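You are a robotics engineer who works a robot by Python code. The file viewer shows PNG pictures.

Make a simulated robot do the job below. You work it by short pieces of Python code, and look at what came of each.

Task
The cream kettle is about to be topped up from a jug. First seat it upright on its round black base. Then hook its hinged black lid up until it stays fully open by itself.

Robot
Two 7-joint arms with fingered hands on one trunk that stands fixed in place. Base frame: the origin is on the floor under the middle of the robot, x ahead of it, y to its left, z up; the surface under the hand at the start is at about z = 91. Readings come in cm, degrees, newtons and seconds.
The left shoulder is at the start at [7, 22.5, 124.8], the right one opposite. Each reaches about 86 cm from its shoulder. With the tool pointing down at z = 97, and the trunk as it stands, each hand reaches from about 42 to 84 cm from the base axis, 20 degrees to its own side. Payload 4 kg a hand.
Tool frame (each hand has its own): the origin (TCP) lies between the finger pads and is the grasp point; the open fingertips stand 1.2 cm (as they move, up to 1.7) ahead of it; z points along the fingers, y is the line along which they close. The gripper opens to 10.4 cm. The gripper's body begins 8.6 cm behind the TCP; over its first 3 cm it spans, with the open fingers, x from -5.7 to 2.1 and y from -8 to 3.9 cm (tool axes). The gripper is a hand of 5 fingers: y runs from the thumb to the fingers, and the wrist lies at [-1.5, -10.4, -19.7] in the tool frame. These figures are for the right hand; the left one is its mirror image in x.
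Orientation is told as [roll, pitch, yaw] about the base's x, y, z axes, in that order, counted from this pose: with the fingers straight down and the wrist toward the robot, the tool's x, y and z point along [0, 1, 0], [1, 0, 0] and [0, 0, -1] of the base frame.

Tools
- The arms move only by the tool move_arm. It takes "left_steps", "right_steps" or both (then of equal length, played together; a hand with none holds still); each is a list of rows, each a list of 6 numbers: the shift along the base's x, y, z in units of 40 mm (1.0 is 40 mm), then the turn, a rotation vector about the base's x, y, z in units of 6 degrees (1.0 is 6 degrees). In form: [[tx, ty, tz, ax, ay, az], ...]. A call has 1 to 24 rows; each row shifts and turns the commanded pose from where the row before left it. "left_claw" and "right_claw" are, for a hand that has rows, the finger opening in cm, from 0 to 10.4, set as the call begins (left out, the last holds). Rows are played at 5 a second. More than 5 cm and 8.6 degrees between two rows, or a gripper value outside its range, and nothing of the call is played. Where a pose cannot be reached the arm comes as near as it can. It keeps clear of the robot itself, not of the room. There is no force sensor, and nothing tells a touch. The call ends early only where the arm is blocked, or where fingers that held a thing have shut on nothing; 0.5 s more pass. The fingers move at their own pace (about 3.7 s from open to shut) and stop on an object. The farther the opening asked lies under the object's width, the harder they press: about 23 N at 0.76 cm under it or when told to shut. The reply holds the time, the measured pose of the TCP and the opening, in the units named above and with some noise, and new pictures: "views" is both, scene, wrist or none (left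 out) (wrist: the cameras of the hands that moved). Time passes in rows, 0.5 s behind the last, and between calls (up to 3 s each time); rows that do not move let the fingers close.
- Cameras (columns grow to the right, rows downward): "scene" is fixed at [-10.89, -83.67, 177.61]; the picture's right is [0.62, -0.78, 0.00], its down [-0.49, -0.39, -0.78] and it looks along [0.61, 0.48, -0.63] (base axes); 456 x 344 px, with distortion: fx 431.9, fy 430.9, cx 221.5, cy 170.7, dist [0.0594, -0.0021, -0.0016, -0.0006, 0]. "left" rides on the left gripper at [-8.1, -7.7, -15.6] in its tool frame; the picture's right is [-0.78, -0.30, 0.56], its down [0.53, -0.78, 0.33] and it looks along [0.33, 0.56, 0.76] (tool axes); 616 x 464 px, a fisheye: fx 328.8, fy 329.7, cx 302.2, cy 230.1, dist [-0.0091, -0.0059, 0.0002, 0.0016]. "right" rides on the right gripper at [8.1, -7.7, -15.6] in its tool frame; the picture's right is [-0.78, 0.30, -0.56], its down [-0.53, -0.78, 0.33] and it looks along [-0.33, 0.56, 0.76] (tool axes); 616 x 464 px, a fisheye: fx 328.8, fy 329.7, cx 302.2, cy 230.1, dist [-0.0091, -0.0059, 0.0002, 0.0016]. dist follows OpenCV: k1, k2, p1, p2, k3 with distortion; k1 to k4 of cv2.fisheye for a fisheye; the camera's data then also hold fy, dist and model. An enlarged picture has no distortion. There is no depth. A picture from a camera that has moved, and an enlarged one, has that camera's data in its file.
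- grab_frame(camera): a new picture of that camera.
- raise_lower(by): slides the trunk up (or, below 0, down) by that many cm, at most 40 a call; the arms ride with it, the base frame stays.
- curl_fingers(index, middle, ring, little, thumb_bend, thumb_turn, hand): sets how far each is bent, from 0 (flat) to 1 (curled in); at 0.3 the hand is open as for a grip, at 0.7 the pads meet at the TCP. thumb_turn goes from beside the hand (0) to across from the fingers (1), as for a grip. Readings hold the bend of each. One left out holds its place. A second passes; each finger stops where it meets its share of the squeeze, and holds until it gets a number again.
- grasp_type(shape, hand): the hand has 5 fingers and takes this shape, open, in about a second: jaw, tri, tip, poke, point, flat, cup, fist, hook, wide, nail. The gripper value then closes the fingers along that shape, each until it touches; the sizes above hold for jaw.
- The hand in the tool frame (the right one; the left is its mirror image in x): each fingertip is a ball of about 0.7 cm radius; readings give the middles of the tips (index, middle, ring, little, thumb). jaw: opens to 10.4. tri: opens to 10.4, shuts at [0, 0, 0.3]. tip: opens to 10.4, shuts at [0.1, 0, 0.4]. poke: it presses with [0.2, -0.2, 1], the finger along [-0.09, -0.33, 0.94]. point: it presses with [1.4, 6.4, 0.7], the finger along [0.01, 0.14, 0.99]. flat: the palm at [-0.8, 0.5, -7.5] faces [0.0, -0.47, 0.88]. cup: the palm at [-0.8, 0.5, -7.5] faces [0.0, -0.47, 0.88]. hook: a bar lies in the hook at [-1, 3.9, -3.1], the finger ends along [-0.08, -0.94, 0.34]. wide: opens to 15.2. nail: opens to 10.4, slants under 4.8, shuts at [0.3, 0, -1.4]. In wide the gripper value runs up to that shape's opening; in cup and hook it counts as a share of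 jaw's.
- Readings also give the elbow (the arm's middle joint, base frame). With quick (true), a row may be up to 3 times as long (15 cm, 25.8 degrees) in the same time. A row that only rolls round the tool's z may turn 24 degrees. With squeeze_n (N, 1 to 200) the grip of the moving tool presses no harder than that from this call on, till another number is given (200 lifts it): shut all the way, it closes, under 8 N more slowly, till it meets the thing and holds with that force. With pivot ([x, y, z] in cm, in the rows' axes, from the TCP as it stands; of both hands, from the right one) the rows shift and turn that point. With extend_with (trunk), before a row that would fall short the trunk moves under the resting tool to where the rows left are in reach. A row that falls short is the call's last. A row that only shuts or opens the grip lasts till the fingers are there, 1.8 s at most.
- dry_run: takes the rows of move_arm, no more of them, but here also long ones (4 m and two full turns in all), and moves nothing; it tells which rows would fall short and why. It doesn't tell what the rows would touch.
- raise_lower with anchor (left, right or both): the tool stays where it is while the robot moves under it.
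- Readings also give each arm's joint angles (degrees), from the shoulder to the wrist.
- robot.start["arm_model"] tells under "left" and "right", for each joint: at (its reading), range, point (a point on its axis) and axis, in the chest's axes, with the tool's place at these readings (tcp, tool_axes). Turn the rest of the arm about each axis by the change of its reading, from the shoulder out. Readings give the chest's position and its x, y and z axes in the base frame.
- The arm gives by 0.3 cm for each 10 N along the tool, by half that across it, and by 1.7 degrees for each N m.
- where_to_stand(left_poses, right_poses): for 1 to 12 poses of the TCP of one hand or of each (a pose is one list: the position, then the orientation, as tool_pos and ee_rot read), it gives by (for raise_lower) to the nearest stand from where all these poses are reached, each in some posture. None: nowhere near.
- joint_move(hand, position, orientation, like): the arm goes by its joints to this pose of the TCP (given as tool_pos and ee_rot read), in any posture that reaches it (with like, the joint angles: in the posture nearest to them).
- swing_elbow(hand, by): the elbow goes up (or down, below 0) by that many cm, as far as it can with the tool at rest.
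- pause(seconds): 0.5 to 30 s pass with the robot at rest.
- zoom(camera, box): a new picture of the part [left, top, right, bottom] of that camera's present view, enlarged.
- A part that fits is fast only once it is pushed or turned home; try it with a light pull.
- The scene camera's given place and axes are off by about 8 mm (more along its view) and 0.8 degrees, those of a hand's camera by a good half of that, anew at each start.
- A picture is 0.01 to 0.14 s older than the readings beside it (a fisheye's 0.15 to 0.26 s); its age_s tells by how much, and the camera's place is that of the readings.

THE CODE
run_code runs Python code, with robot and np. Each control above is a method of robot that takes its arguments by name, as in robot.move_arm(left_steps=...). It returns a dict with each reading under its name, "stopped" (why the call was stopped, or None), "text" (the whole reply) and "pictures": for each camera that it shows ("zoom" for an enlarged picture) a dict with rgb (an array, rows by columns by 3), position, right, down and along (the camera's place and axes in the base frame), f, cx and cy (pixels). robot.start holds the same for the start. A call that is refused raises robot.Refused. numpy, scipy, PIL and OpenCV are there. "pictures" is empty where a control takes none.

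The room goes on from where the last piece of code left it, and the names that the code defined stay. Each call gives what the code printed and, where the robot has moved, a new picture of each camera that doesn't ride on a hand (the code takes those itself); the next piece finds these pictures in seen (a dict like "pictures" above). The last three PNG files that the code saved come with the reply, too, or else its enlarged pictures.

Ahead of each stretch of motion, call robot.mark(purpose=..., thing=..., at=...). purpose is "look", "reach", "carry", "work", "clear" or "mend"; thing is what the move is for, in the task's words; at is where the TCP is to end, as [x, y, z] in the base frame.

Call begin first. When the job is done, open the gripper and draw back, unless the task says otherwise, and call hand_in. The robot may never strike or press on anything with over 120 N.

Request:
begin()

```text
The code runs in /workdir/runs/start0.
t: 0.0
left_tool_pos: [37.05, -3.86, 134.95]
left_ee_rot: [0.0, 0.0, -0.1]
left_gripper_width: 10.37
left_shape: jaw
left_bend: [0.3, 0.3, 0.3, 0.3, 0.3, 0.97]
left_fingertips: [[-0.65, 5.82, 0.3], [1.06, 5.91, 0.44], [2.83, 5.99, 0.02], [4.32, 5.69, -1.93], [-0.07, -5.92, 0.27]]
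left_joint angles: [140.4, 13.7, -83.1, 101.5, 105.0, -97.1, 89.6]
left_elbow: [27.33, 28.42, 150.21]
right_tool_pos: [20.98, -30.76, 138.89]
right_ee_rot: [0.0, -0.1, 0.0]
right_gripper_width: 10.38
right_shape: jaw
right_bend: [0.3, 0.3, 0.3, 0.3, 0.3, 0.97]
right_fingertips: [[0.6, 5.82, 0.33], [-1.09, 5.93, 0.33], [-2.82, 5.9, 0.02], [-4.22, 5.71, -1.86], [0.08, -5.91, 0.14]]
right_joint angles: [49.6, 125.3, 19.7, 120.2, 136.9, -97.2, 35.6]
right_elbow: [-6.96, -49.11, 138.93]
trunk travel left (down, up): [-74.3, 19.7]
chest position: [-0.06, -0.04, 124.78]
chest axes: [[1.0, 0.0, -0.0001], [0.0, 1.0, 0.0001], [0.0001, -0.0001, 1.0]]
at 0 s; pictures: scene
```

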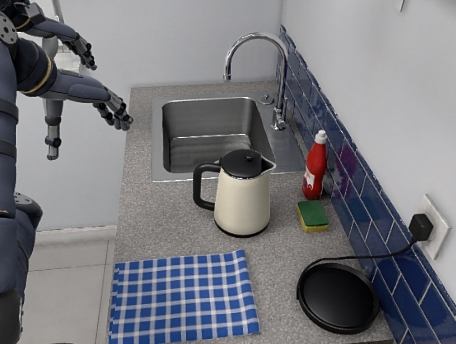

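```python
from PIL import Image
import json
print(robot.start.keys())
print(robot.start['arm_model'])
print({k:(v if k!='rgb' else v.shape) for k,v in robot.start['pictures']['scene'].items()})
def save(p,name,scale=1):
    im=Image.fromarray(p['rgb'].astype(np.uint8))
    if scale!=1: im=im.resize((int(im.width*scale),int(im.height*scale)),Image.LANCZOS)
    im.save(name)
z1=robot.zoom(camera='scene',box=[180,135,300,245])['pictures']['zoom']
z2=robot.zoom(camera='scene',box=[280,235,400,344])['pictures']['zoom']
print({k:(v if k!='rgb' else v.shape) for k,v in z1.items()})
save(z1,'z1.png');save(z2,'z2.png')
save(robot.start['pictures']['scene'],'s.png',2.5)
```

```text
dict_keys(['stopped', 'text', 't', 'left_tool_pos', 'left_ee_rot', 'left_gripper_width', 'left_shape', 'left_bend', 'left_fingertips', 'left_joint angles', 'left_elbow', 'right_tool_pos', 'right_ee_rot', 'right_gripper_width', 'right_shape', 'right_bend', 'right_fingertips', 'right_joint angles', 'right_elbow', 'trunk travel left (down, up)', 'chest position', 'chest axes', 'pictures', 'arm_model'])
{'left': {'at': [140.43, 13.68, -83.09, 101.53, 104.96, -97.05, 89.58], 'range': [[-66.0, 170.0], [-23.0, 147.0], [-147.0, 147.0], [2.0, 144.0], [-164.0, 164.0], [-115.0, 115.0], [-172.0, 172.0]], 'point': [[6.99, 15.52, 0.01], [6.99, 22.52, 0.0], [13.11, 24.86, 7.42], [27.52, 28.4, 25.24], [28.08, 18.63, 27.83], [26.65, -2.28, 30.0], [29.95, -2.29, 25.61]], 'axis': [[0.0, -1.0, 0.0001], [-0.771, 0.0001, 0.6369], [-0.6188, -0.2367, -0.749], [0.7835, -0.117, -0.6103], [0.068, 0.9924, -0.103], [-0.799, -0.0076, -0.6013], [-0.6013, 0.0004, 0.799]], 'slides': [False, False, False, False, False, False, False], 'tcp': [37.08, -3.79, 10.27], 'tool_axes': [[0.0001, 1.0, -0.0005], [1.0, -0.0001, -0.0006], [-0.0006,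 -0.0005, -1.0]]}, 'right': {'at': [49.6, 125.3, 19.65, 120.18, 136.95, -97.18, 35.64], 'range': [[-66.0, 170.0], [-23.0, 147.0], [-147.0, 147.0], [2.0, 144.0], [-164.0, 164.0], [-115.0, 115.0], [-172.0, 172.0]], 'point': [[6.99, -15.48, 0.01], [6.99, -22.48, 0.01], [2.63, -30.56, 3.72], [-6.73, -49.02, 14.16], [-1.46, -44.5, 21.52], [10.52, -32.31, 33.86], [13.83, -32.31, 29.47]], 'axis': [[0.0, -1.0, 0.0001], [-0.648, -0.0001, -0.7617], [-0.4401, -0.8161, 0.3745], [-0.8034, 0.5442, 0.2418], [0.568, 0.5784, 0.5855], [0.4649, -0.8125, 0.3516], [0.6028, -0.0003, -0.7979]], 'slides': [False, False, False, False, False, False, False], 'tcp': [20.99, -30.82, 14.15], 'tool_axes': [[0.0, 1.0, -0.0003], [1.0, 0.0, 0.0013], [0.0013, -0.0003, -1.0]]}}
{'position': array([-10.89, -83.67, 177.61]), 'right': array([ 0.621 , -0.7838,  0.    ]), 'down': array([-0.491 , -0.389 , -0.7794]), 'along': array([ 0.6109,  0.484 , -0.6265]), 'f': 431.9, 'cx': 221.5, 'cy': 170.7, 'fy': 430.9, 'dist': array([ 0.0594, -0.0021, -0.0016, -0.0006,  0.    ]), 'model': 'radial', 'age_s': 0.106, 'rgb': (344, 456, 3)}
{'position': array([-10.89, -83.67, 177.61]), 'right': array([ 0.621 , -0.7838,  0.    ]), 'down': array([-0.491 , -0.389 , -0.7794]), 'along': array([ 0.6109,  0.484 , -0.6265]), 'f': 1360.1, 'cx': 169.8, 'cy': 112.5, 'age_s': 0.106, 'rgb': (347, 456, 3)}
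at 0 s; pictures: z1.png, z2.png, s.png
```

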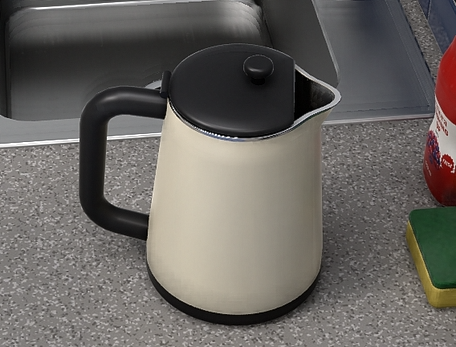

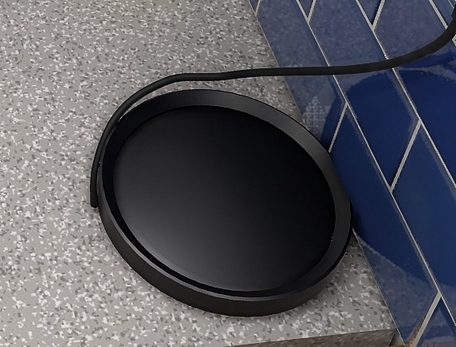

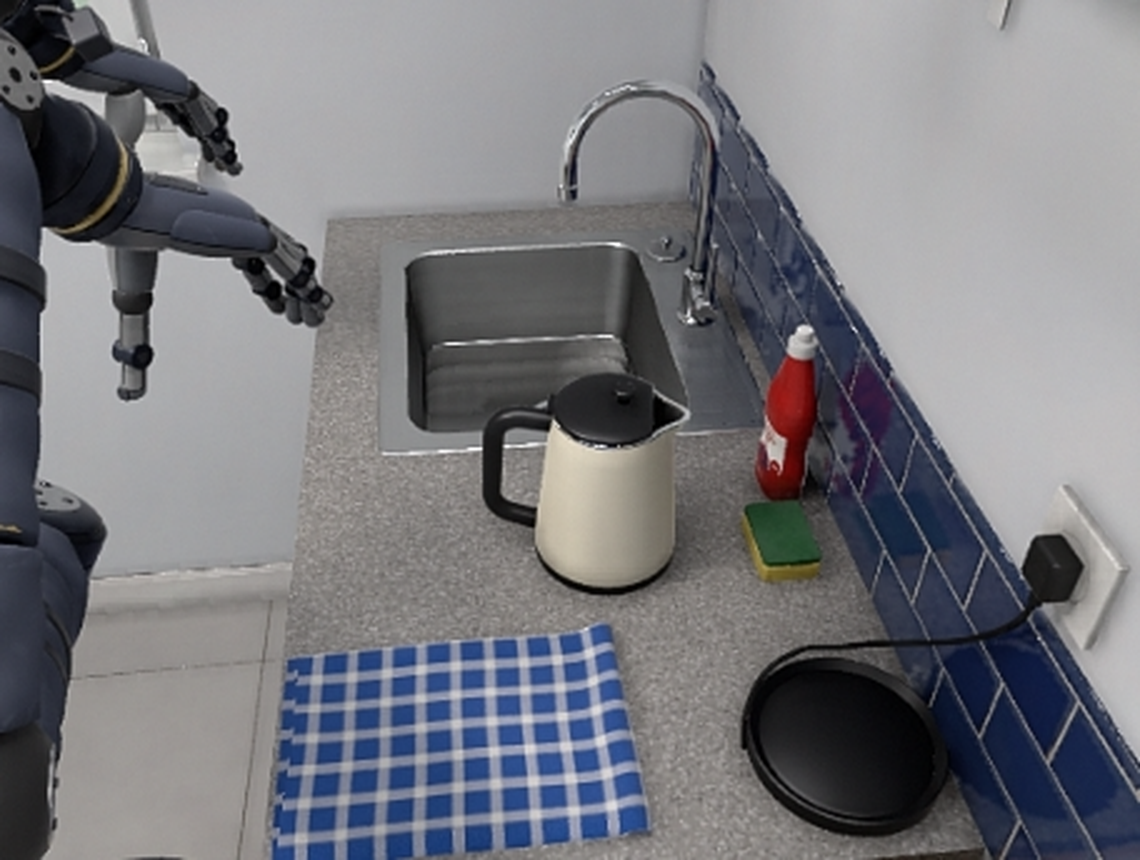

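```python
L0=robot.grab_frame(camera='left')['pictures']['left']
R0=robot.grab_frame(camera='right')['pictures']['right']
S0=robot.start['pictures']['scene']
for p in (L0,R0): print({k:(v if k!='rgb' else v.shape) for k,v in p.items()})
save(L0,'l.png',1.7);save(R0,'r.png',1.7)
```

```text
{'position': array([ 29.39, -12.04, 150.49]), 'right': array([-0.2979, -0.7755, -0.5566]), 'down': array([-0.7767,  0.5359, -0.331 ]), 'along': array([ 0.555 ,  0.3338, -0.762 ]), 'f': 328.8, 'cx': 302.2, 'cy': 230.1, 'fy': 329.7, 'dist': array([-0.0091, -0.0059,  0.0002,  0.0016]), 'model': 'fisheye', 'age_s': 0.253, 'rgb': (464, 616, 3)}
{'position': array([ 13.23, -22.81, 154.34]), 'right': array([ 0.2962, -0.776 ,  0.5568]), 'down': array([-0.7765, -0.5352, -0.3328]), 'along': array([ 0.5562, -0.3337, -0.7611]), 'f': 328.8, 'cx': 302.2, 'cy': 230.1, 'fy': 329.7, 'dist': array([-0.0091, -0.0059,  0.0002,  0.0016]), 'model': 'fisheye', 'age_s': 0.189, 'rgb': (464, 616, 3)}
at 0 s; pictures: l.png, r.png
```

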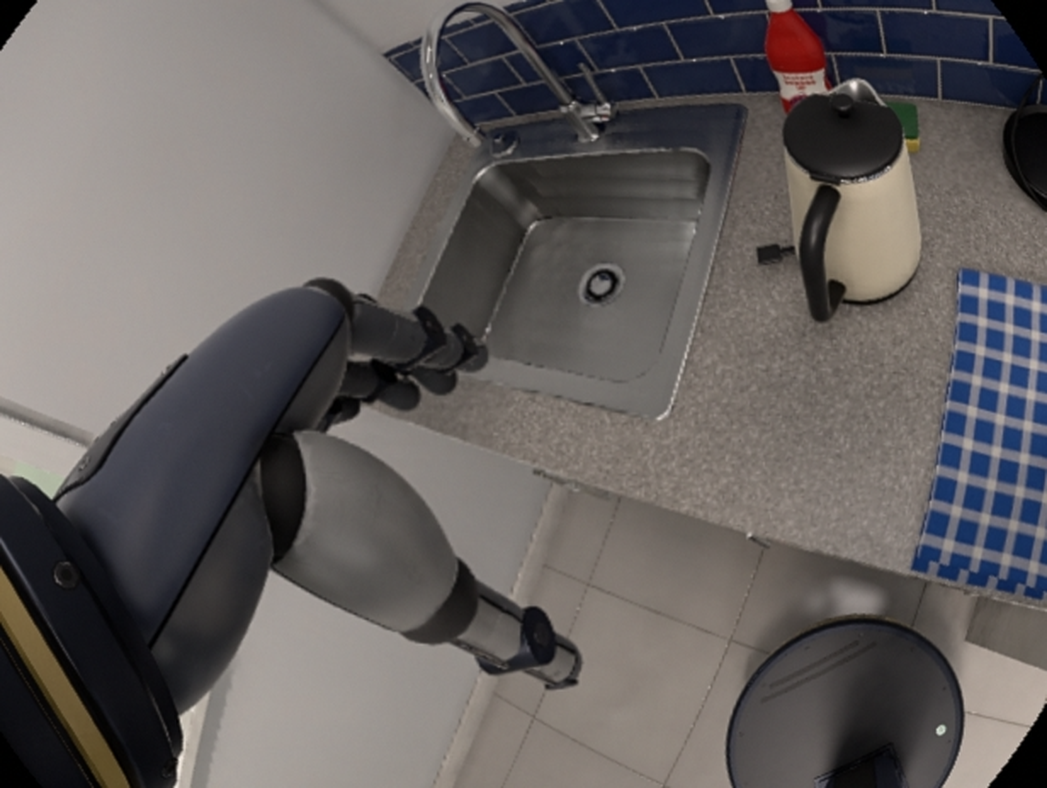

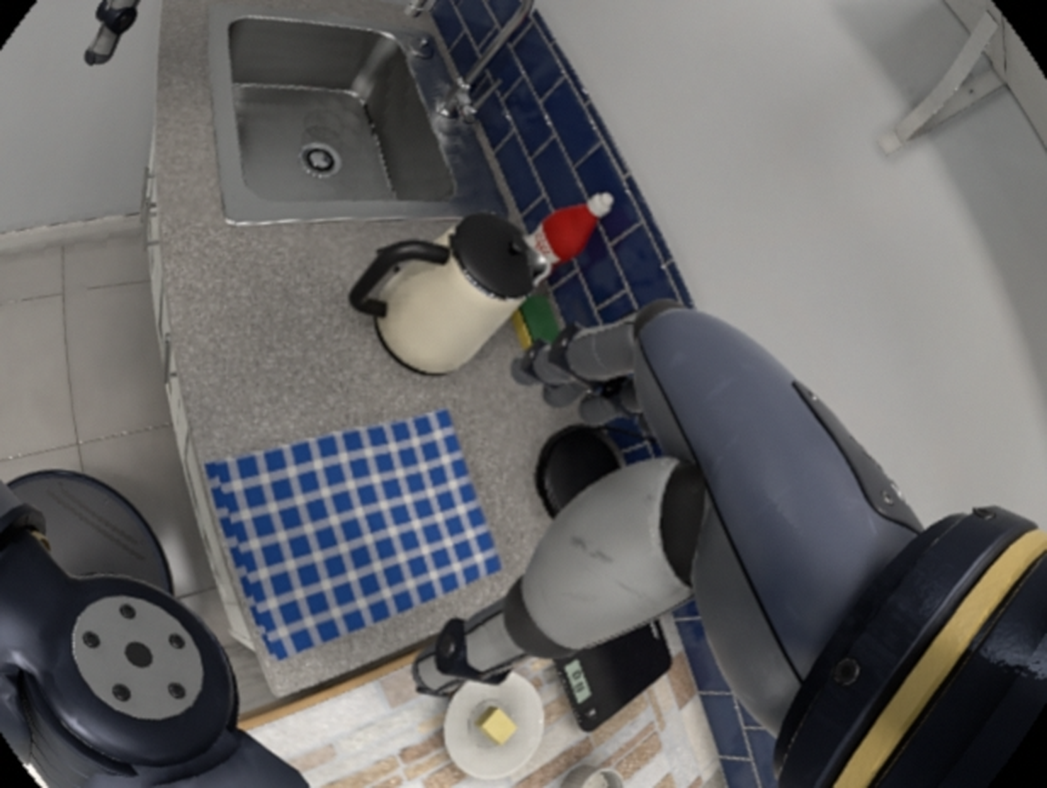

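```python
zl=robot.zoom(camera='left',box=[420,35,580,195])['pictures']['zoom']
zr=robot.zoom(camera='right',box=[195,110,335,230])['pictures']['zoom']
zr2=robot.zoom(camera='right',box=[290,220,400,320])['pictures']['zoom']
for p in (zl,zr): print({k:(v if k!='rgb' else v.shape) for k,v in p.items()})
save(zl,'l.png',2);save(zr,'r.png',2);save(zr2,'r2.png',1.5)
```

```text
{'position': array([ 29.39, -12.04, 150.49]), 'right': array([-0.2979, -0.7755, -0.5566]), 'down': array([-0.7767,  0.5359, -0.331 ]), 'along': array([ 0.555 ,  0.3338, -0.762 ]), 'f': 592.3, 'cx': -223.2, 'cy': 634.8, 'age_s': 0.253, 'rgb': (616, 616, 3)}
{'position': array([ 13.23, -22.81, 154.34]), 'right': array([ 0.2962, -0.776 ,  0.5568]), 'down': array([-0.7765, -0.5352, -0.3328]), 'along': array([ 0.5562, -0.3337, -0.7611]), 'f': 1337.3, 'cx': 475.4, 'cy': 574.0, 'age_s': 0.189, 'rgb': (616, 616, 3)}
at 0 s; pictures: l.png, r.png, r2.png
```

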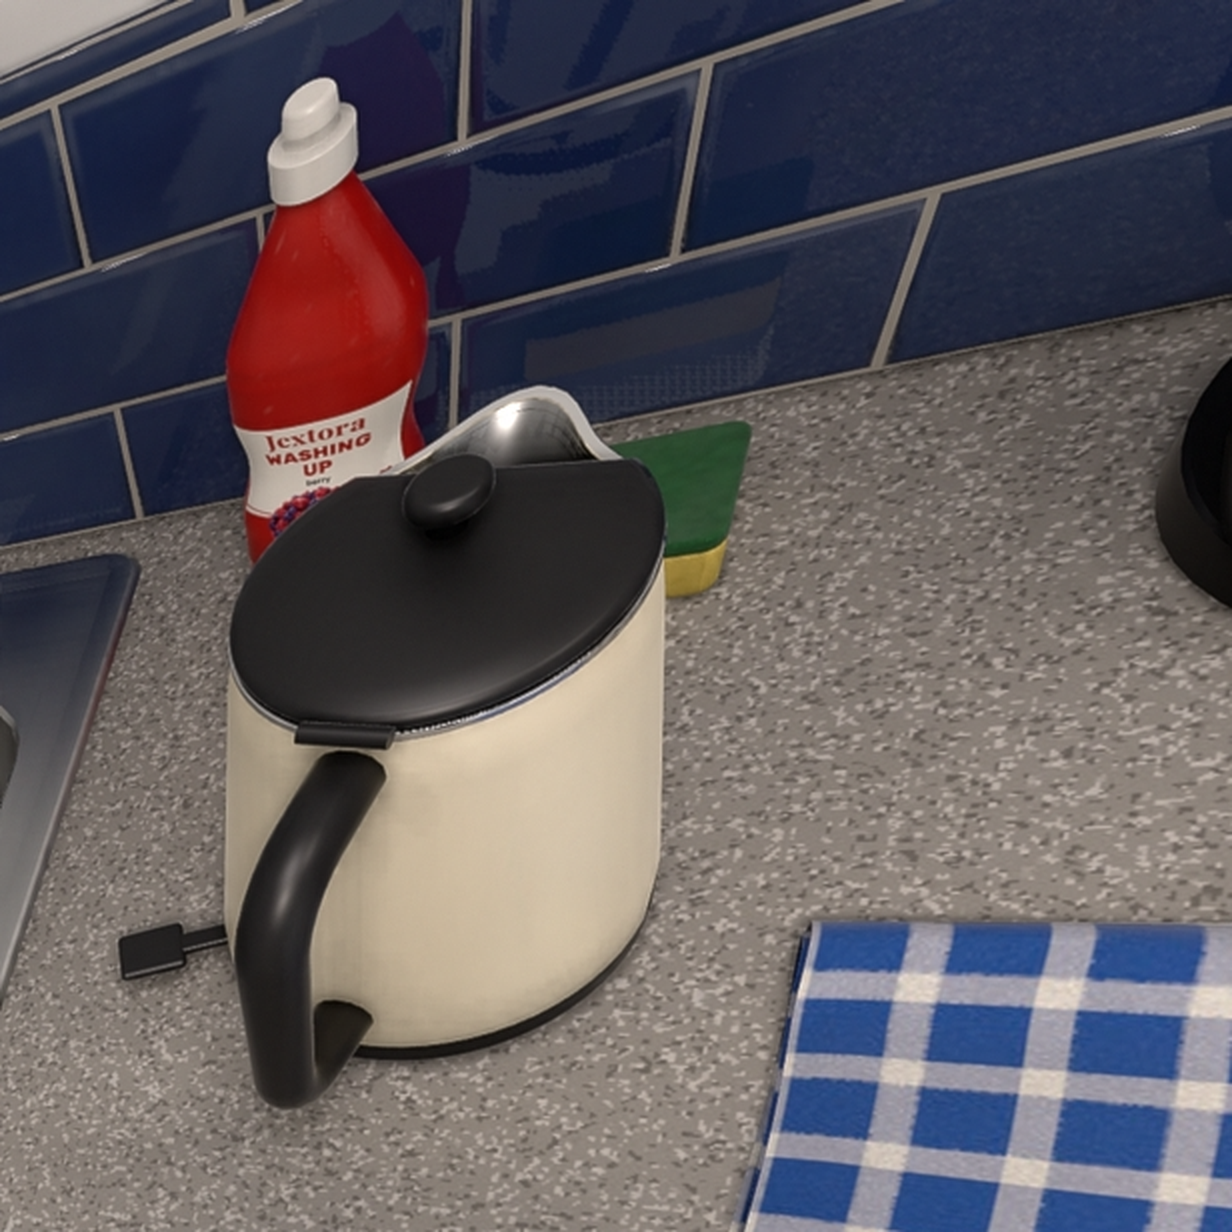

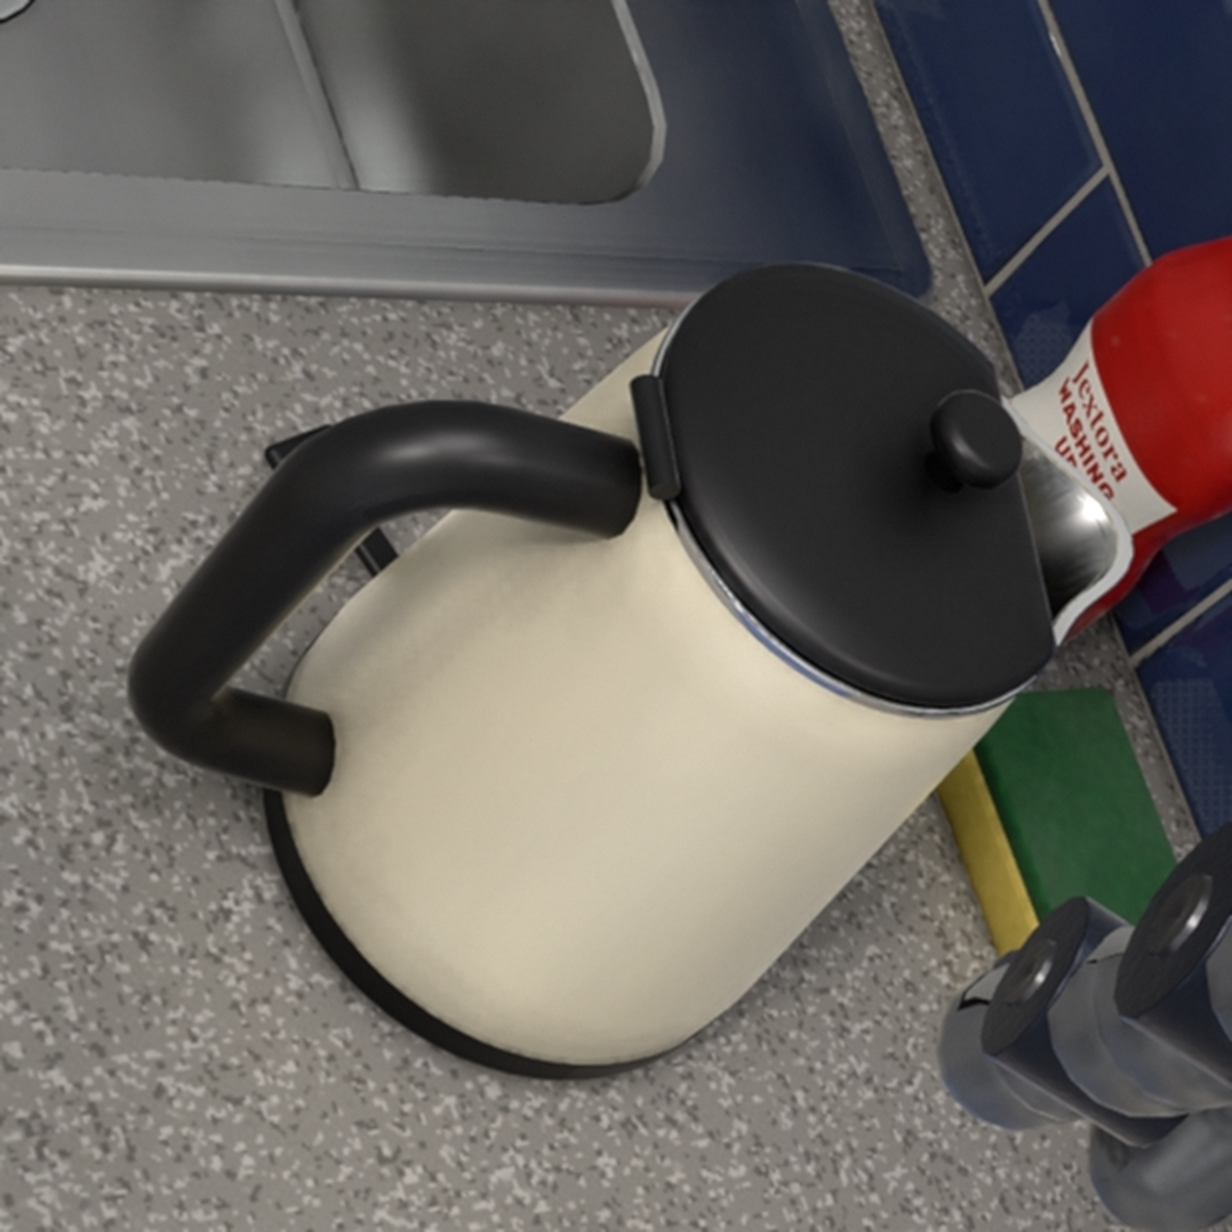

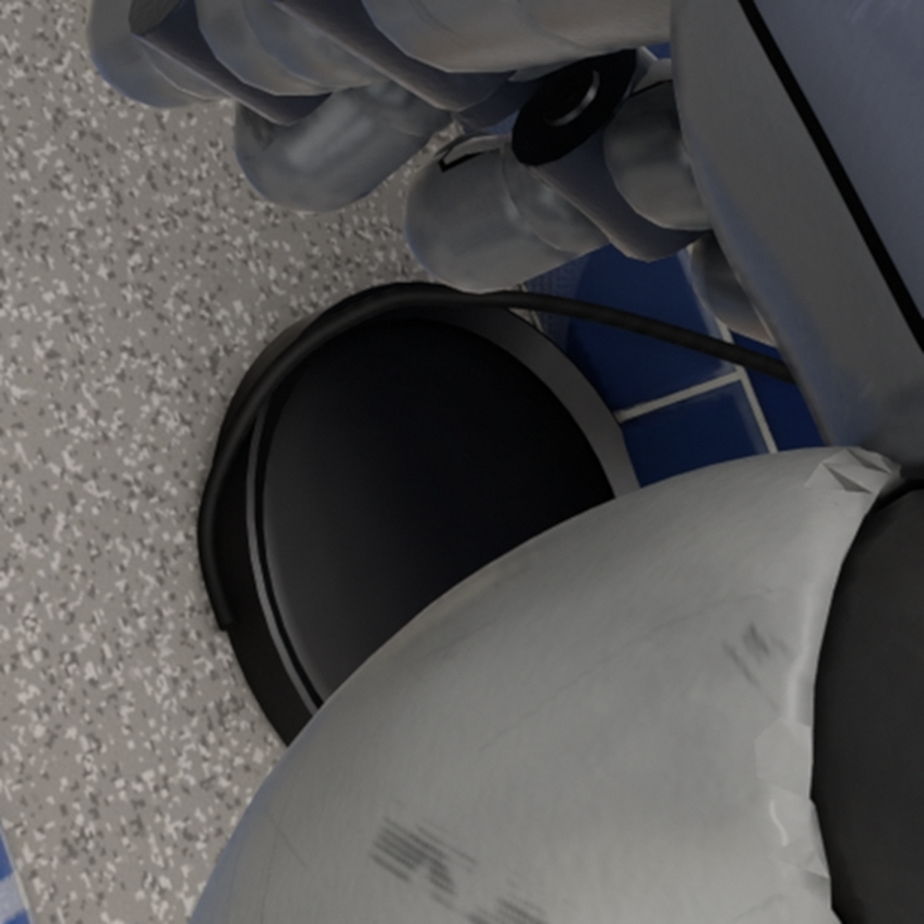

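```python
import cv2
from scipy.spatial.transform import Rotation as Rot
from scipy.optimize import least_squares
np.set_printoptions(precision=2,suppress=True,linewidth=160)
def camR(p): return np.array([p['right'],p['down'],p['along']],float)
def ray(p,u,v):
    K=np.array([[p['f'],0,p['cx']],[0,p.get('fy',p['f']),p['cy']],[0,0,1.]])
    pt=np.array([[[u,v]]],float)
    if p.get('model')=='fisheye': xy=cv2.fisheye.undistortPoints(pt,K,np.array(p['dist'],float))[0,0]
    elif p.get('model')=='radial': xy=cv2.undistortPoints(pt,K,np.array(p['dist'],float))[0,0]
    else: xy=np.array([(u-p['cx'])/p['f'],(v-p['cy'])/p['f']])
    d=camR(p).T@np.array([xy[0],xy[1],1.]); return np.array(p['position'],float),d/np.linalg.norm(d)
def proj(p,P):
    P=np.atleast_2d(np.array(P,float)); Q=(P-np.array(p['position']))@camR(p).T
    K=np.array([[p['f'],0,p['cx']],[0,p.get('fy',p['f']),p['cy']],[0,0,1.]])
    if p.get('model')=='fisheye': return cv2.fisheye.projectPoints(Q[None].copy(),np.zeros(3),np.zeros(3),K,np.array(p['dist'],float))[0][0]
    if p.get('model')=='radial': return cv2.projectPoints(Q.copy(),np.zeros(3),np.zeros(3),K,np.array(p['dist'],float))[0][:,0]
    return Q[:,:2]/Q[:,2:]*p['f']+[p['cx'],p['cy']]
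def onz(p,u,v,z):
    o,d=ray(p,u,v); return o+d*(z-o[2])/d[2]
def tri(obs):
    A=np.zeros((3,3));b=np.zeros(3);rs=[ray(*o) for o in obs]
    for o,d in rs:
        M=np.eye(3)-np.outer(d,d);A+=M;b+=M@o
    X=np.linalg.solve(A,b)
    return X,np.array([np.linalg.norm(np.cross(X-o,d)) for o,d in rs])
print('knob top',tri([(z1,258,64),(zl,449/2,488/2),(zr,980/2,437/2)]))
print('hinge near end',tri([(z1,165,94),(zl,391/2,738/2),(zr,665/2,492/2)]))
print('hinge near end',tri([(zl,391/2,738/2),(zr,665/2,492/2)]))
print('hinge far end',tri([(zl,298/2,732/2),(zr,645/2,382/2)]))
print('spout tip',tri([(z1,340,97),(zl,548/2,388/2),(zr,1132/2,545/2)]))
print('towel corner',tri([(S0,610/2.5,625/2.5),(zl,812/2,925/2),(R0,447/1.7,410/1.7)]))
print('sponge corner',tri([(S0,819/2.5,560/2.5),(zl,750/2,423/2)]))
for n,uv in dict(fl=(328,220),f2=(285,660),wall1=(690,203),wall2=(985,848),wall3=(870,595),base=(845,750)).items(): print(n,onz(S0,uv[0]/2.5,uv[1]/2.5,91))
z1b=robot.zoom(camera='scene',box=[188,142,280,212])['pictures']['zoom']
z2b=robot.zoom(camera='scene',box=[290,255,390,340])['pictures']['zoom']
save(z1,'a.png',3);save(z2b,'b.png',3);save(z1b,'c.png',3)
```

```text
knob top (array([ 61.55, -35.36, 112.86]), array([0.12, 0.54, 0.44]))
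hinge near end (array([ 56.45, -29.98, 110.29]), array([0.12, 0.5 , 0.43]))
hinge near end (array([ 57.44, -30.38, 109.14]), array([0.41, 0.41]))
hinge far end (array([ 59.92, -28.76, 109.12]), array([0.44, 0.44]))
spout tip (array([ 65.  , -41.07, 110.17]), array([0.08, 0.46, 0.39]))
towel corner (array([ 50.79, -42.22,  91.53]), array([0.14, 0.36, 0.48]))
sponge corner (array([ 71.21, -55.28,  93.67]), array([0.37, 0.37]))
fl [93.41 47.04 91.  ]
f2 [ 27.44 -18.9   91.  ]
wall1 [136.24   3.05  91.  ]
wall2 [ 51.34 -81.25  91.  ]
wall3 [ 71.99 -61.06  91.  ]
base [ 52.74 -67.7   91.  ]
at 0 s; pictures: a.png, b.png, c.png
```

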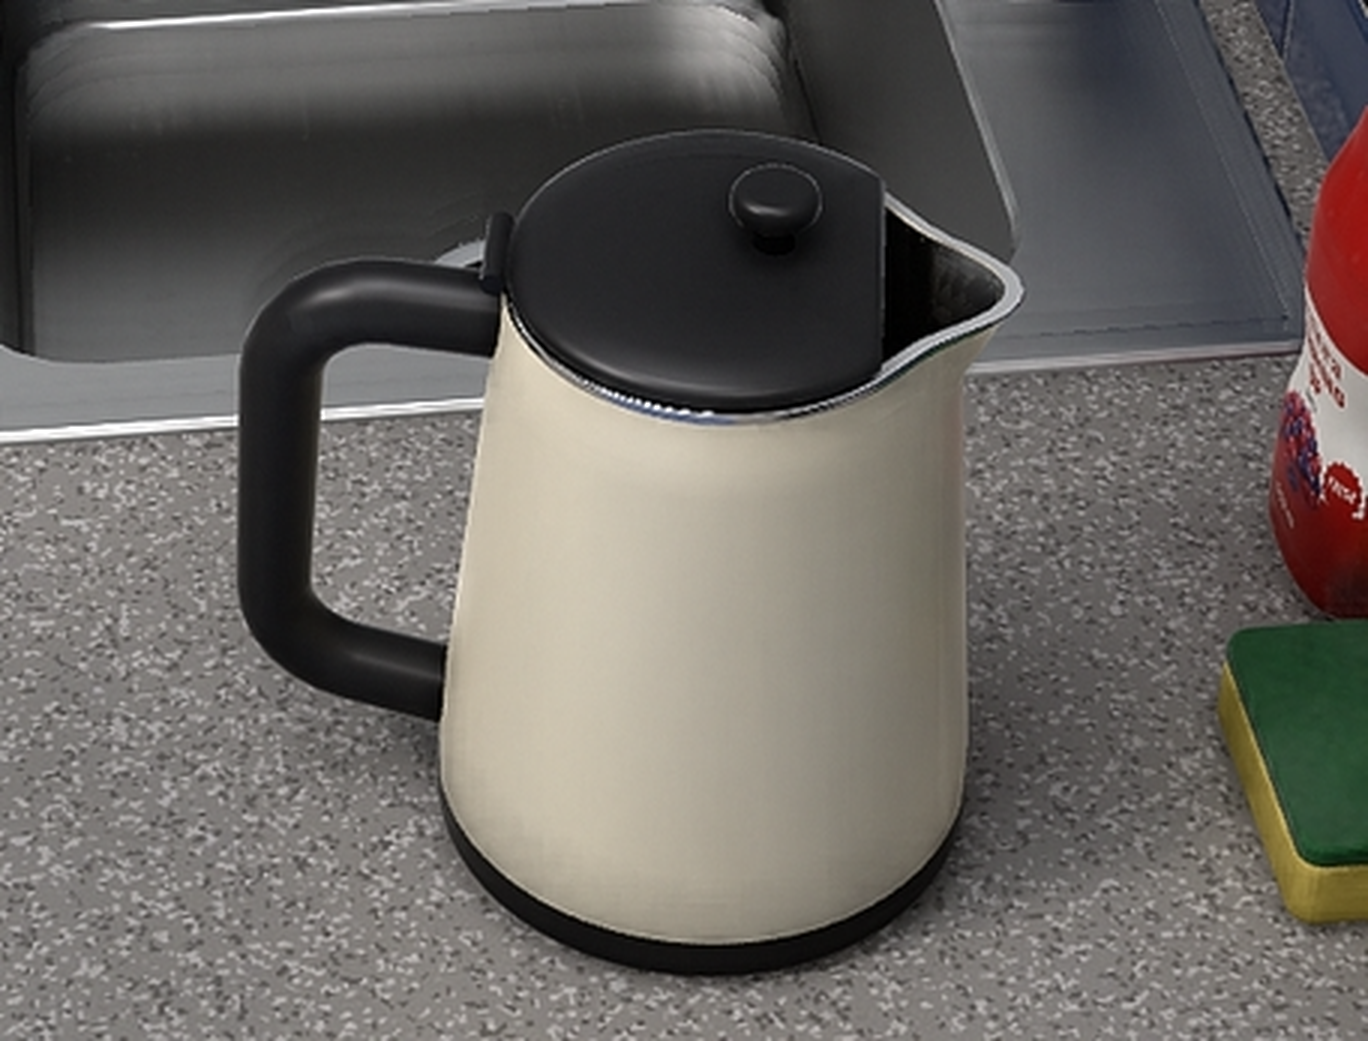

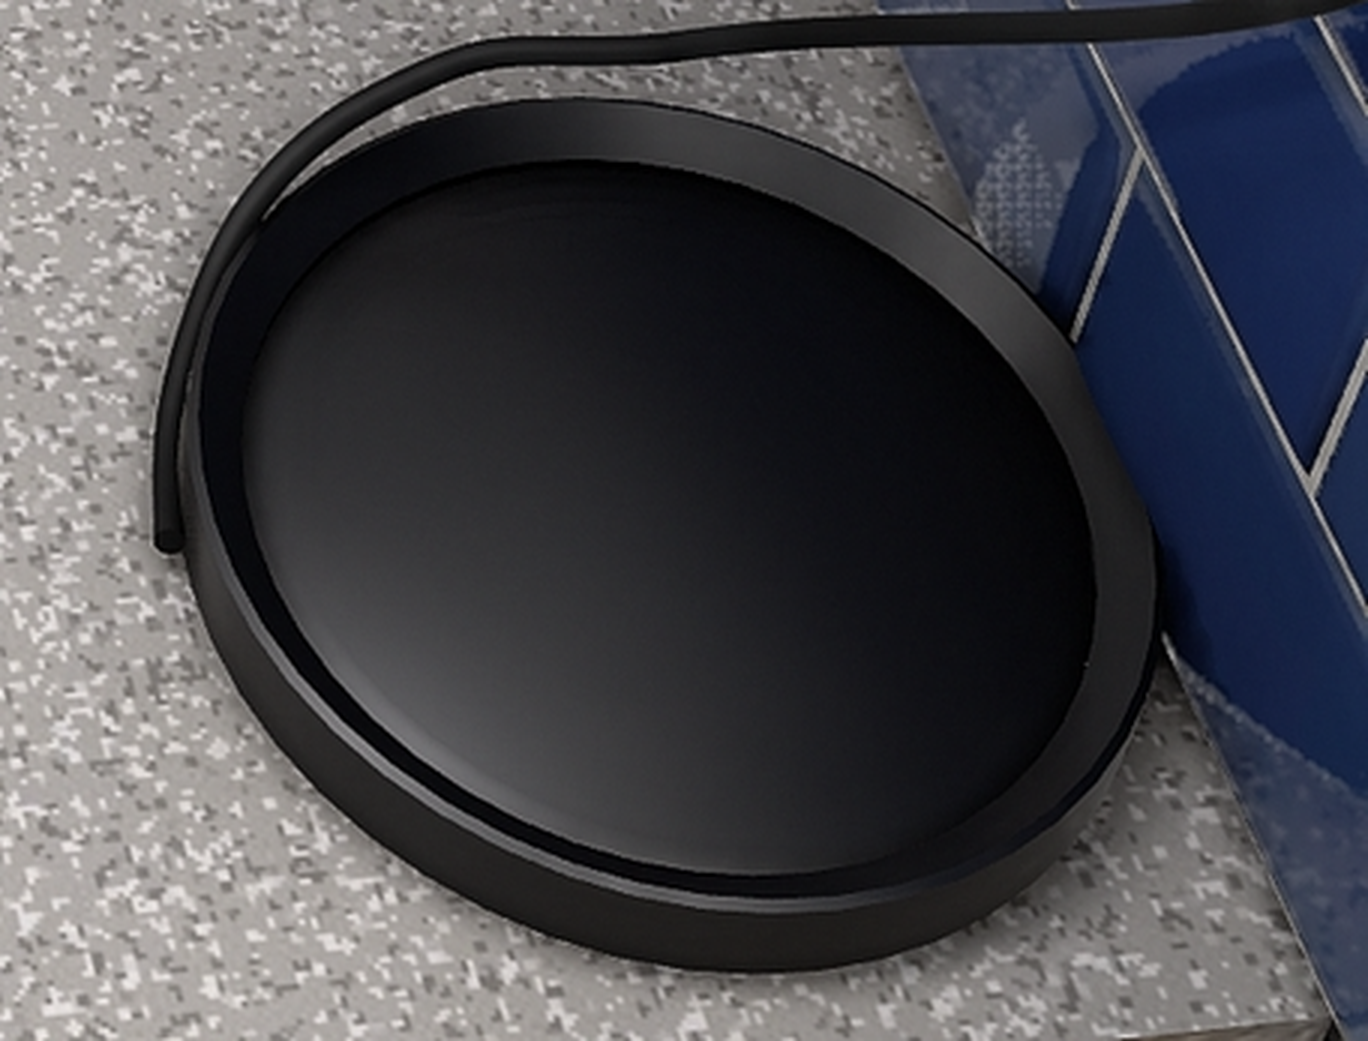

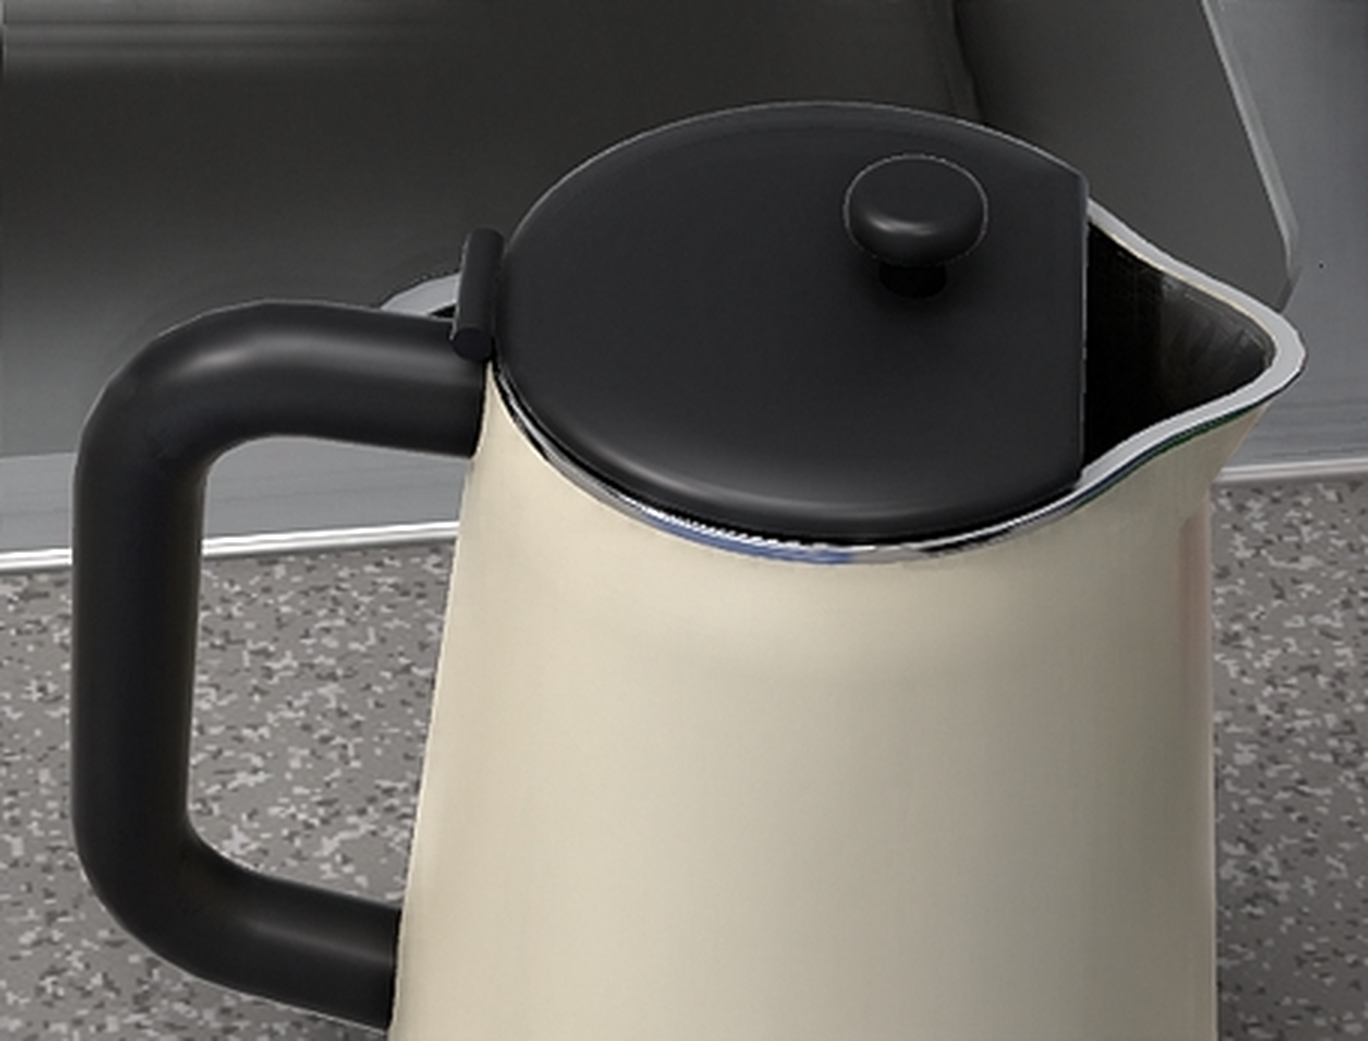

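```python
U=np.array([1,1,0])/2**.5; V=np.array([1,-1,0])/2**.5   # along the counter, toward the wall
def zoom_at(cam,full,P,half):
    u,v=proj(full,P)[0]; H,W=full['rgb'].shape[:2]
    l=int(np.clip(u-half,0,W-2*half));t=int(np.clip(v-half,0,H-2*half))
    return robot.zoom(camera=cam,box=[l,t,l+2*half,t+2*half])['pictures']['zoom']
def ortho(p,c,half,res=0.05,z=91):
    g=np.arange(-half,half+1e-6,res);X,Y=np.meshgrid(g,g)
    P=np.stack([c[0]+X,c[1]+Y,np.full_like(X,z)],-1).reshape(-1,3)
    uv=proj(p,P).reshape(len(g),len(g),2).astype(np.float32)
    return cv2.remap(p['rgb'].astype(np.uint8),uv[...,0],uv[...,1],cv2.INTER_LINEAR)
def gray(a):
    g=cv2.cvtColor(a,cv2.COLOR_RGB2GRAY).astype(np.float32)
    return cv2.GaussianBlur(g,(0,0),2.0)-cv2.GaussianBlur(g,(0,0),12)
def match(pa,pb,c,z=91,th=2.0,sh=5.0,res=0.05):
    A=gray(ortho(pa,c,th,res,z));B=gray(ortho(pb,c,sh,res,z))
    r=cv2.matchTemplate(B,A,cv2.TM_CCOEFF_NORMED);_,m,_,l=cv2.minMaxLoc(r)
    d=(np.array(l)-(r.shape[0]-1)/2)*res
    return m,d
pts=[u*U+v*V for u,v in [(12,37),(20,37),(28,37),(12,45),(20,45),(30,45),(12,53),(20,53),(8,72),(6,80),(0,74),(-8,76),(8,88),(45,36),(60,36),(-14,74)]]
ZS=[];tracks=[]
for c in pts:
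    P=np.array([c[0],c[1],91.])
    zs=zoom_at('scene',S0,P,32);ZS.append(zs)
    tr={'S':(zs,proj(zs,P)[0])};s=''
    for nm,cam,full in (('L0','left',L0),('R0','right',R0)):
        u,v=proj(full,P)[0]
        if not(10<u<606 and 10<v<454): continue
        zz=zoom_at(cam,full,P,45)
        m,d=match(zs,zz,c);s+=f' {nm} {m:.2f} {d}'
        if m>0.5: tr[nm]=(zz,proj(zz,P+[d[0],d[1],0])[0])
    tracks.append(tr);print(c[:2],s)
```

```text
[ 34.65 -17.68]  L0 0.95 [0.45 0.6 ] R0 0.98 [-0.45  0.2 ]
[ 40.31 -12.02]  L0 0.97 [0.55 0.65] R0 0.97 [-0.45  0.2 ]
[45.96 -6.36]  L0 0.97 [0.7 0.7] R0 0.97 [-0.5  0.2]
[ 40.31 -23.33]  L0 0.97 [0.55 0.55] R0 0.96 [-0.4   0.25]
[ 45.96 -17.68]  L0 0.97 [0.65 0.55] R0 0.97 [-0.45  0.25]
[ 53.03 -10.61]  L0 0.97 [0.8 0.6] R0 0.97 [-0.55  0.2 ]
[ 45.96 -28.99]  L0 0.97 [0.6  0.45] R0 0.95 [-0.4  0.3]
[ 51.62 -23.33]  L0 0.97 [0.7 0.5] R0 0.96 [-0.45  0.3 ]
[ 56.57 -45.25]  L0 0.94 [0.65 0.3 ] R0 0.97 [-0.4  0.4]
[ 60.81 -52.33]  L0 0.98 [0.7  0.25] R0 0.53 [-0.4   0.45]
[ 52.33 -52.33]  L0 0.97 [0.6 0.3] R0 0.98 [-0.35  0.4 ]
[ 48.08 -59.4 ]  R0 0.80 [-0.25  0.3 ]
[ 67.88 -56.57]  L0 0.87 [0.75 0.2 ] R0 0.25 [-1.  -1.2]
[57.28  6.36]  L0 0.97 [0.9 0.8] R0 0.96 [-0.65  0.1 ]
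[67.88 16.97]  L0 0.97 [1.15 0.9 ] R0 0.97 [-0.75  0.05]
[ 42.43 -62.23]  R0 0.66 [-0.3  0.4]
at 0 s; pictures: 054_zoom.png, 055_zoom.png, 056_zoom.png
```

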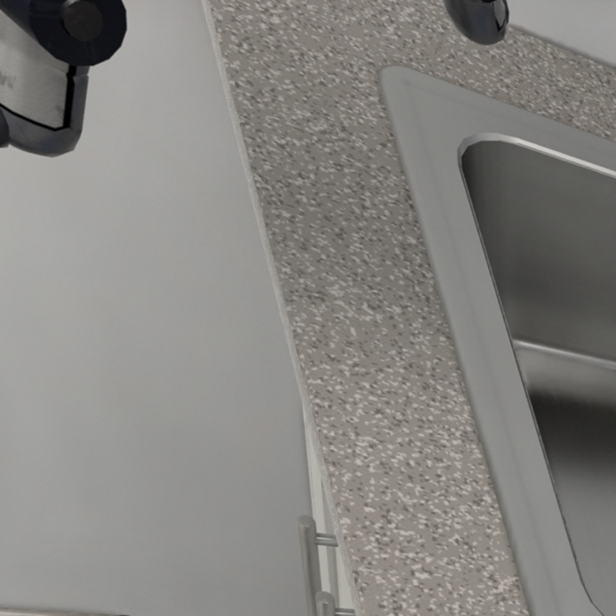

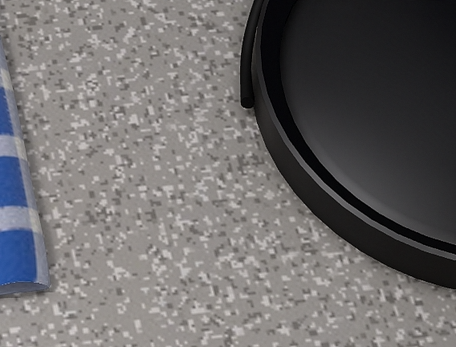

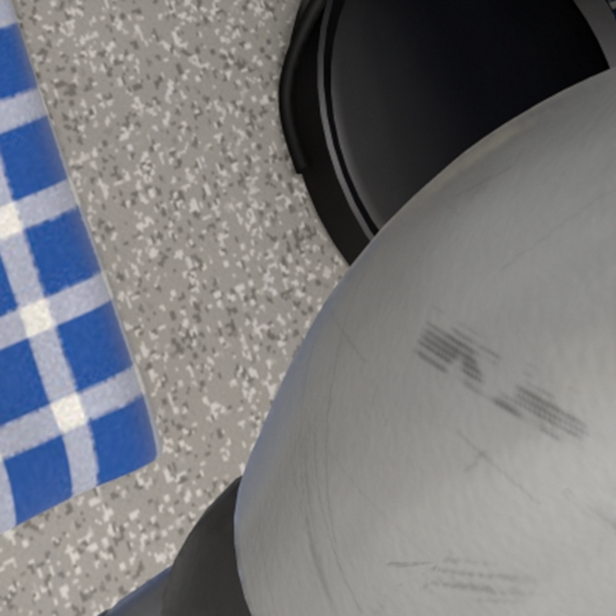

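```python
CAL={'S':np.zeros(6),'L':np.zeros(6),'R':np.zeros(6)};VC={}
def corr(p,x):
    q=dict(p);R=camR(p);u_,_,vt=np.linalg.svd(R);R=u_@vt
    Rn=(R.T@Rot.from_rotvec(np.radians(x[3:])).as_matrix()).T
    q['position']=np.array(p['position'])+R.T@x[:3];q['right'],q['down'],q['along']=Rn;return q
def C(p,k): return corr(p,CAL[k[0]]+VC.get(k,0))
free_tracks=[]
def BA():
    global ZT
    T=[t for t in tracks if len(t)>1]
    views=sorted({k for t in T for k in t if k!='S'})
    def unpack(x):
        cal={'S':x[0:6],'L':x[6:12],'R':x[12:18]};vc={k:x[19+6*i:25+6*i] for i,k in enumerate(views)}
        return cal,x[18],vc
    def f(x):
        cal,z,vc=unpack(x);r=[]
        for t in T:
            Ps=np.array([onz(corr(p,cal[k[0]]+vc.get(k,0)),uv[0],uv[1],z) for k,(p,uv) in t.items()])
            r+=list(((Ps-Ps.mean(0))[:,:2]/0.04).ravel())
        for t in free_tracks:
            rs=[(corr(p,cal[k[0]]+vc.get(k,0)),uv[0],uv[1]) for k,(p,uv) in t.items()]
            X,_=tri(rs)
            for o in rs:
                o_,d=ray(*o);r+=list(np.cross(X-o_,d)/0.1)
        r+=list(cal['S']/[.5,.5,.8,.5,.5,.5])+list(cal['L']/[.3,.3,.4,.3,.3,.3])+list(cal['R']/[.3,.3,.4,.3,.3,.3])+[(z-91)/0.5]
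        for k in views: r+=list(vc[k]/[.06,.06,.06,.06,.06,.06])
        return np.array(r)
    x0=np.zeros(19+6*len(views));x0[18]=91
    s=least_squares(f,x0,loss='soft_l1',f_scale=2)
    cal,ZT,vc=unpack(s.x);CAL.update(cal);VC.update(vc)
    sd=np.sqrt(np.diag(np.linalg.inv(s.jac.T@s.jac)))
    print(CAL,'z',ZT,'rms',np.sqrt(np.mean(s.fun**2)),'\nsd',sd[:19])
free_tracks+=[{'S':(z1b,(472/3,343/3)),'L0':(zl,(391/2,738/2)),'R0':(zr,(665/2,492/2))},
 {'S':(z1b,(916/3,193/3)),'L0':(zl,(452/2,487/2)),'R0':(zr,(981/2,436/2))}]
BA()
cz1,cz1b,cz2b,czl,czr,czr2=C(z1,'S'),C(z1b,'S'),C(z2b,'S'),C(zl,'L0'),C(zr,'R0'),C(zr2,'R0')
print('knob top',tri([(cz1b,916/3,193/3),(czl,452/2,487/2),(czr,981/2,436/2)]))
print('hinge near end',tri([(cz1b,472/3,343/3),(czl,391/2,738/2),(czr,665/2,492/2)]))
print('hinge far end',tri([(cz1b,485/3,242/3),(czl,298/2,732/2),(czr,645/2,384/2)]))
print('spout tip',tri([(cz1b,1305/3,355/3),(czl,548/2,386/2),(czr,1132/2,545/2)]))
print('lid corner near',tri([(cz1b,1081/3,480/3),(czl,645/2,463/2),(czr,1056/2,645/2)]))
print('lid corner far',tri([(cz1b,1088/3,185/3),(czl,345/2,481/2),(czr,993/2,370/2)]))
```

```text
{'S': array([-0.22, -0.27, -0.32,  0.04,  0.12, -0.12]), 'L': array([ 0.3 ,  0.15,  0.21, -0.12,  0.16, -0.25]), 'R': array([ 0.16, -0.22, -0.15,  0.2 ,  0.17,  0.25])} z 90.89736862229354 rms 0.35502862008220454 
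sd [0.34 0.3  0.55 0.13 0.17 0.14 0.26 0.24 0.25 0.18 0.17 0.18 0.23 0.24 0.27 0.18 0.16 0.17 0.4 ]
knob top (array([ 61.43, -35.34, 113.36]), array([0.07, 0.03, 0.05]))
hinge near end (array([ 56.29, -29.94, 110.79]), array([0.06, 0.06, 0.02]))
hinge far end (array([ 58.62, -28.37, 110.82]), array([0.05, 0.08, 0.04]))
spout tip (array([ 65.05, -41.07, 110.52]), array([0.04, 0.04, 0.04]))
lid corner near (array([ 59.78, -40.07, 110.82]), array([0.14, 0.12, 0.24]))
lid corner far (array([ 66.79, -35.55, 110.68]), array([0.12, 0.19, 0.16]))
at 0 s; pictures: none, as the robot has not moved
```

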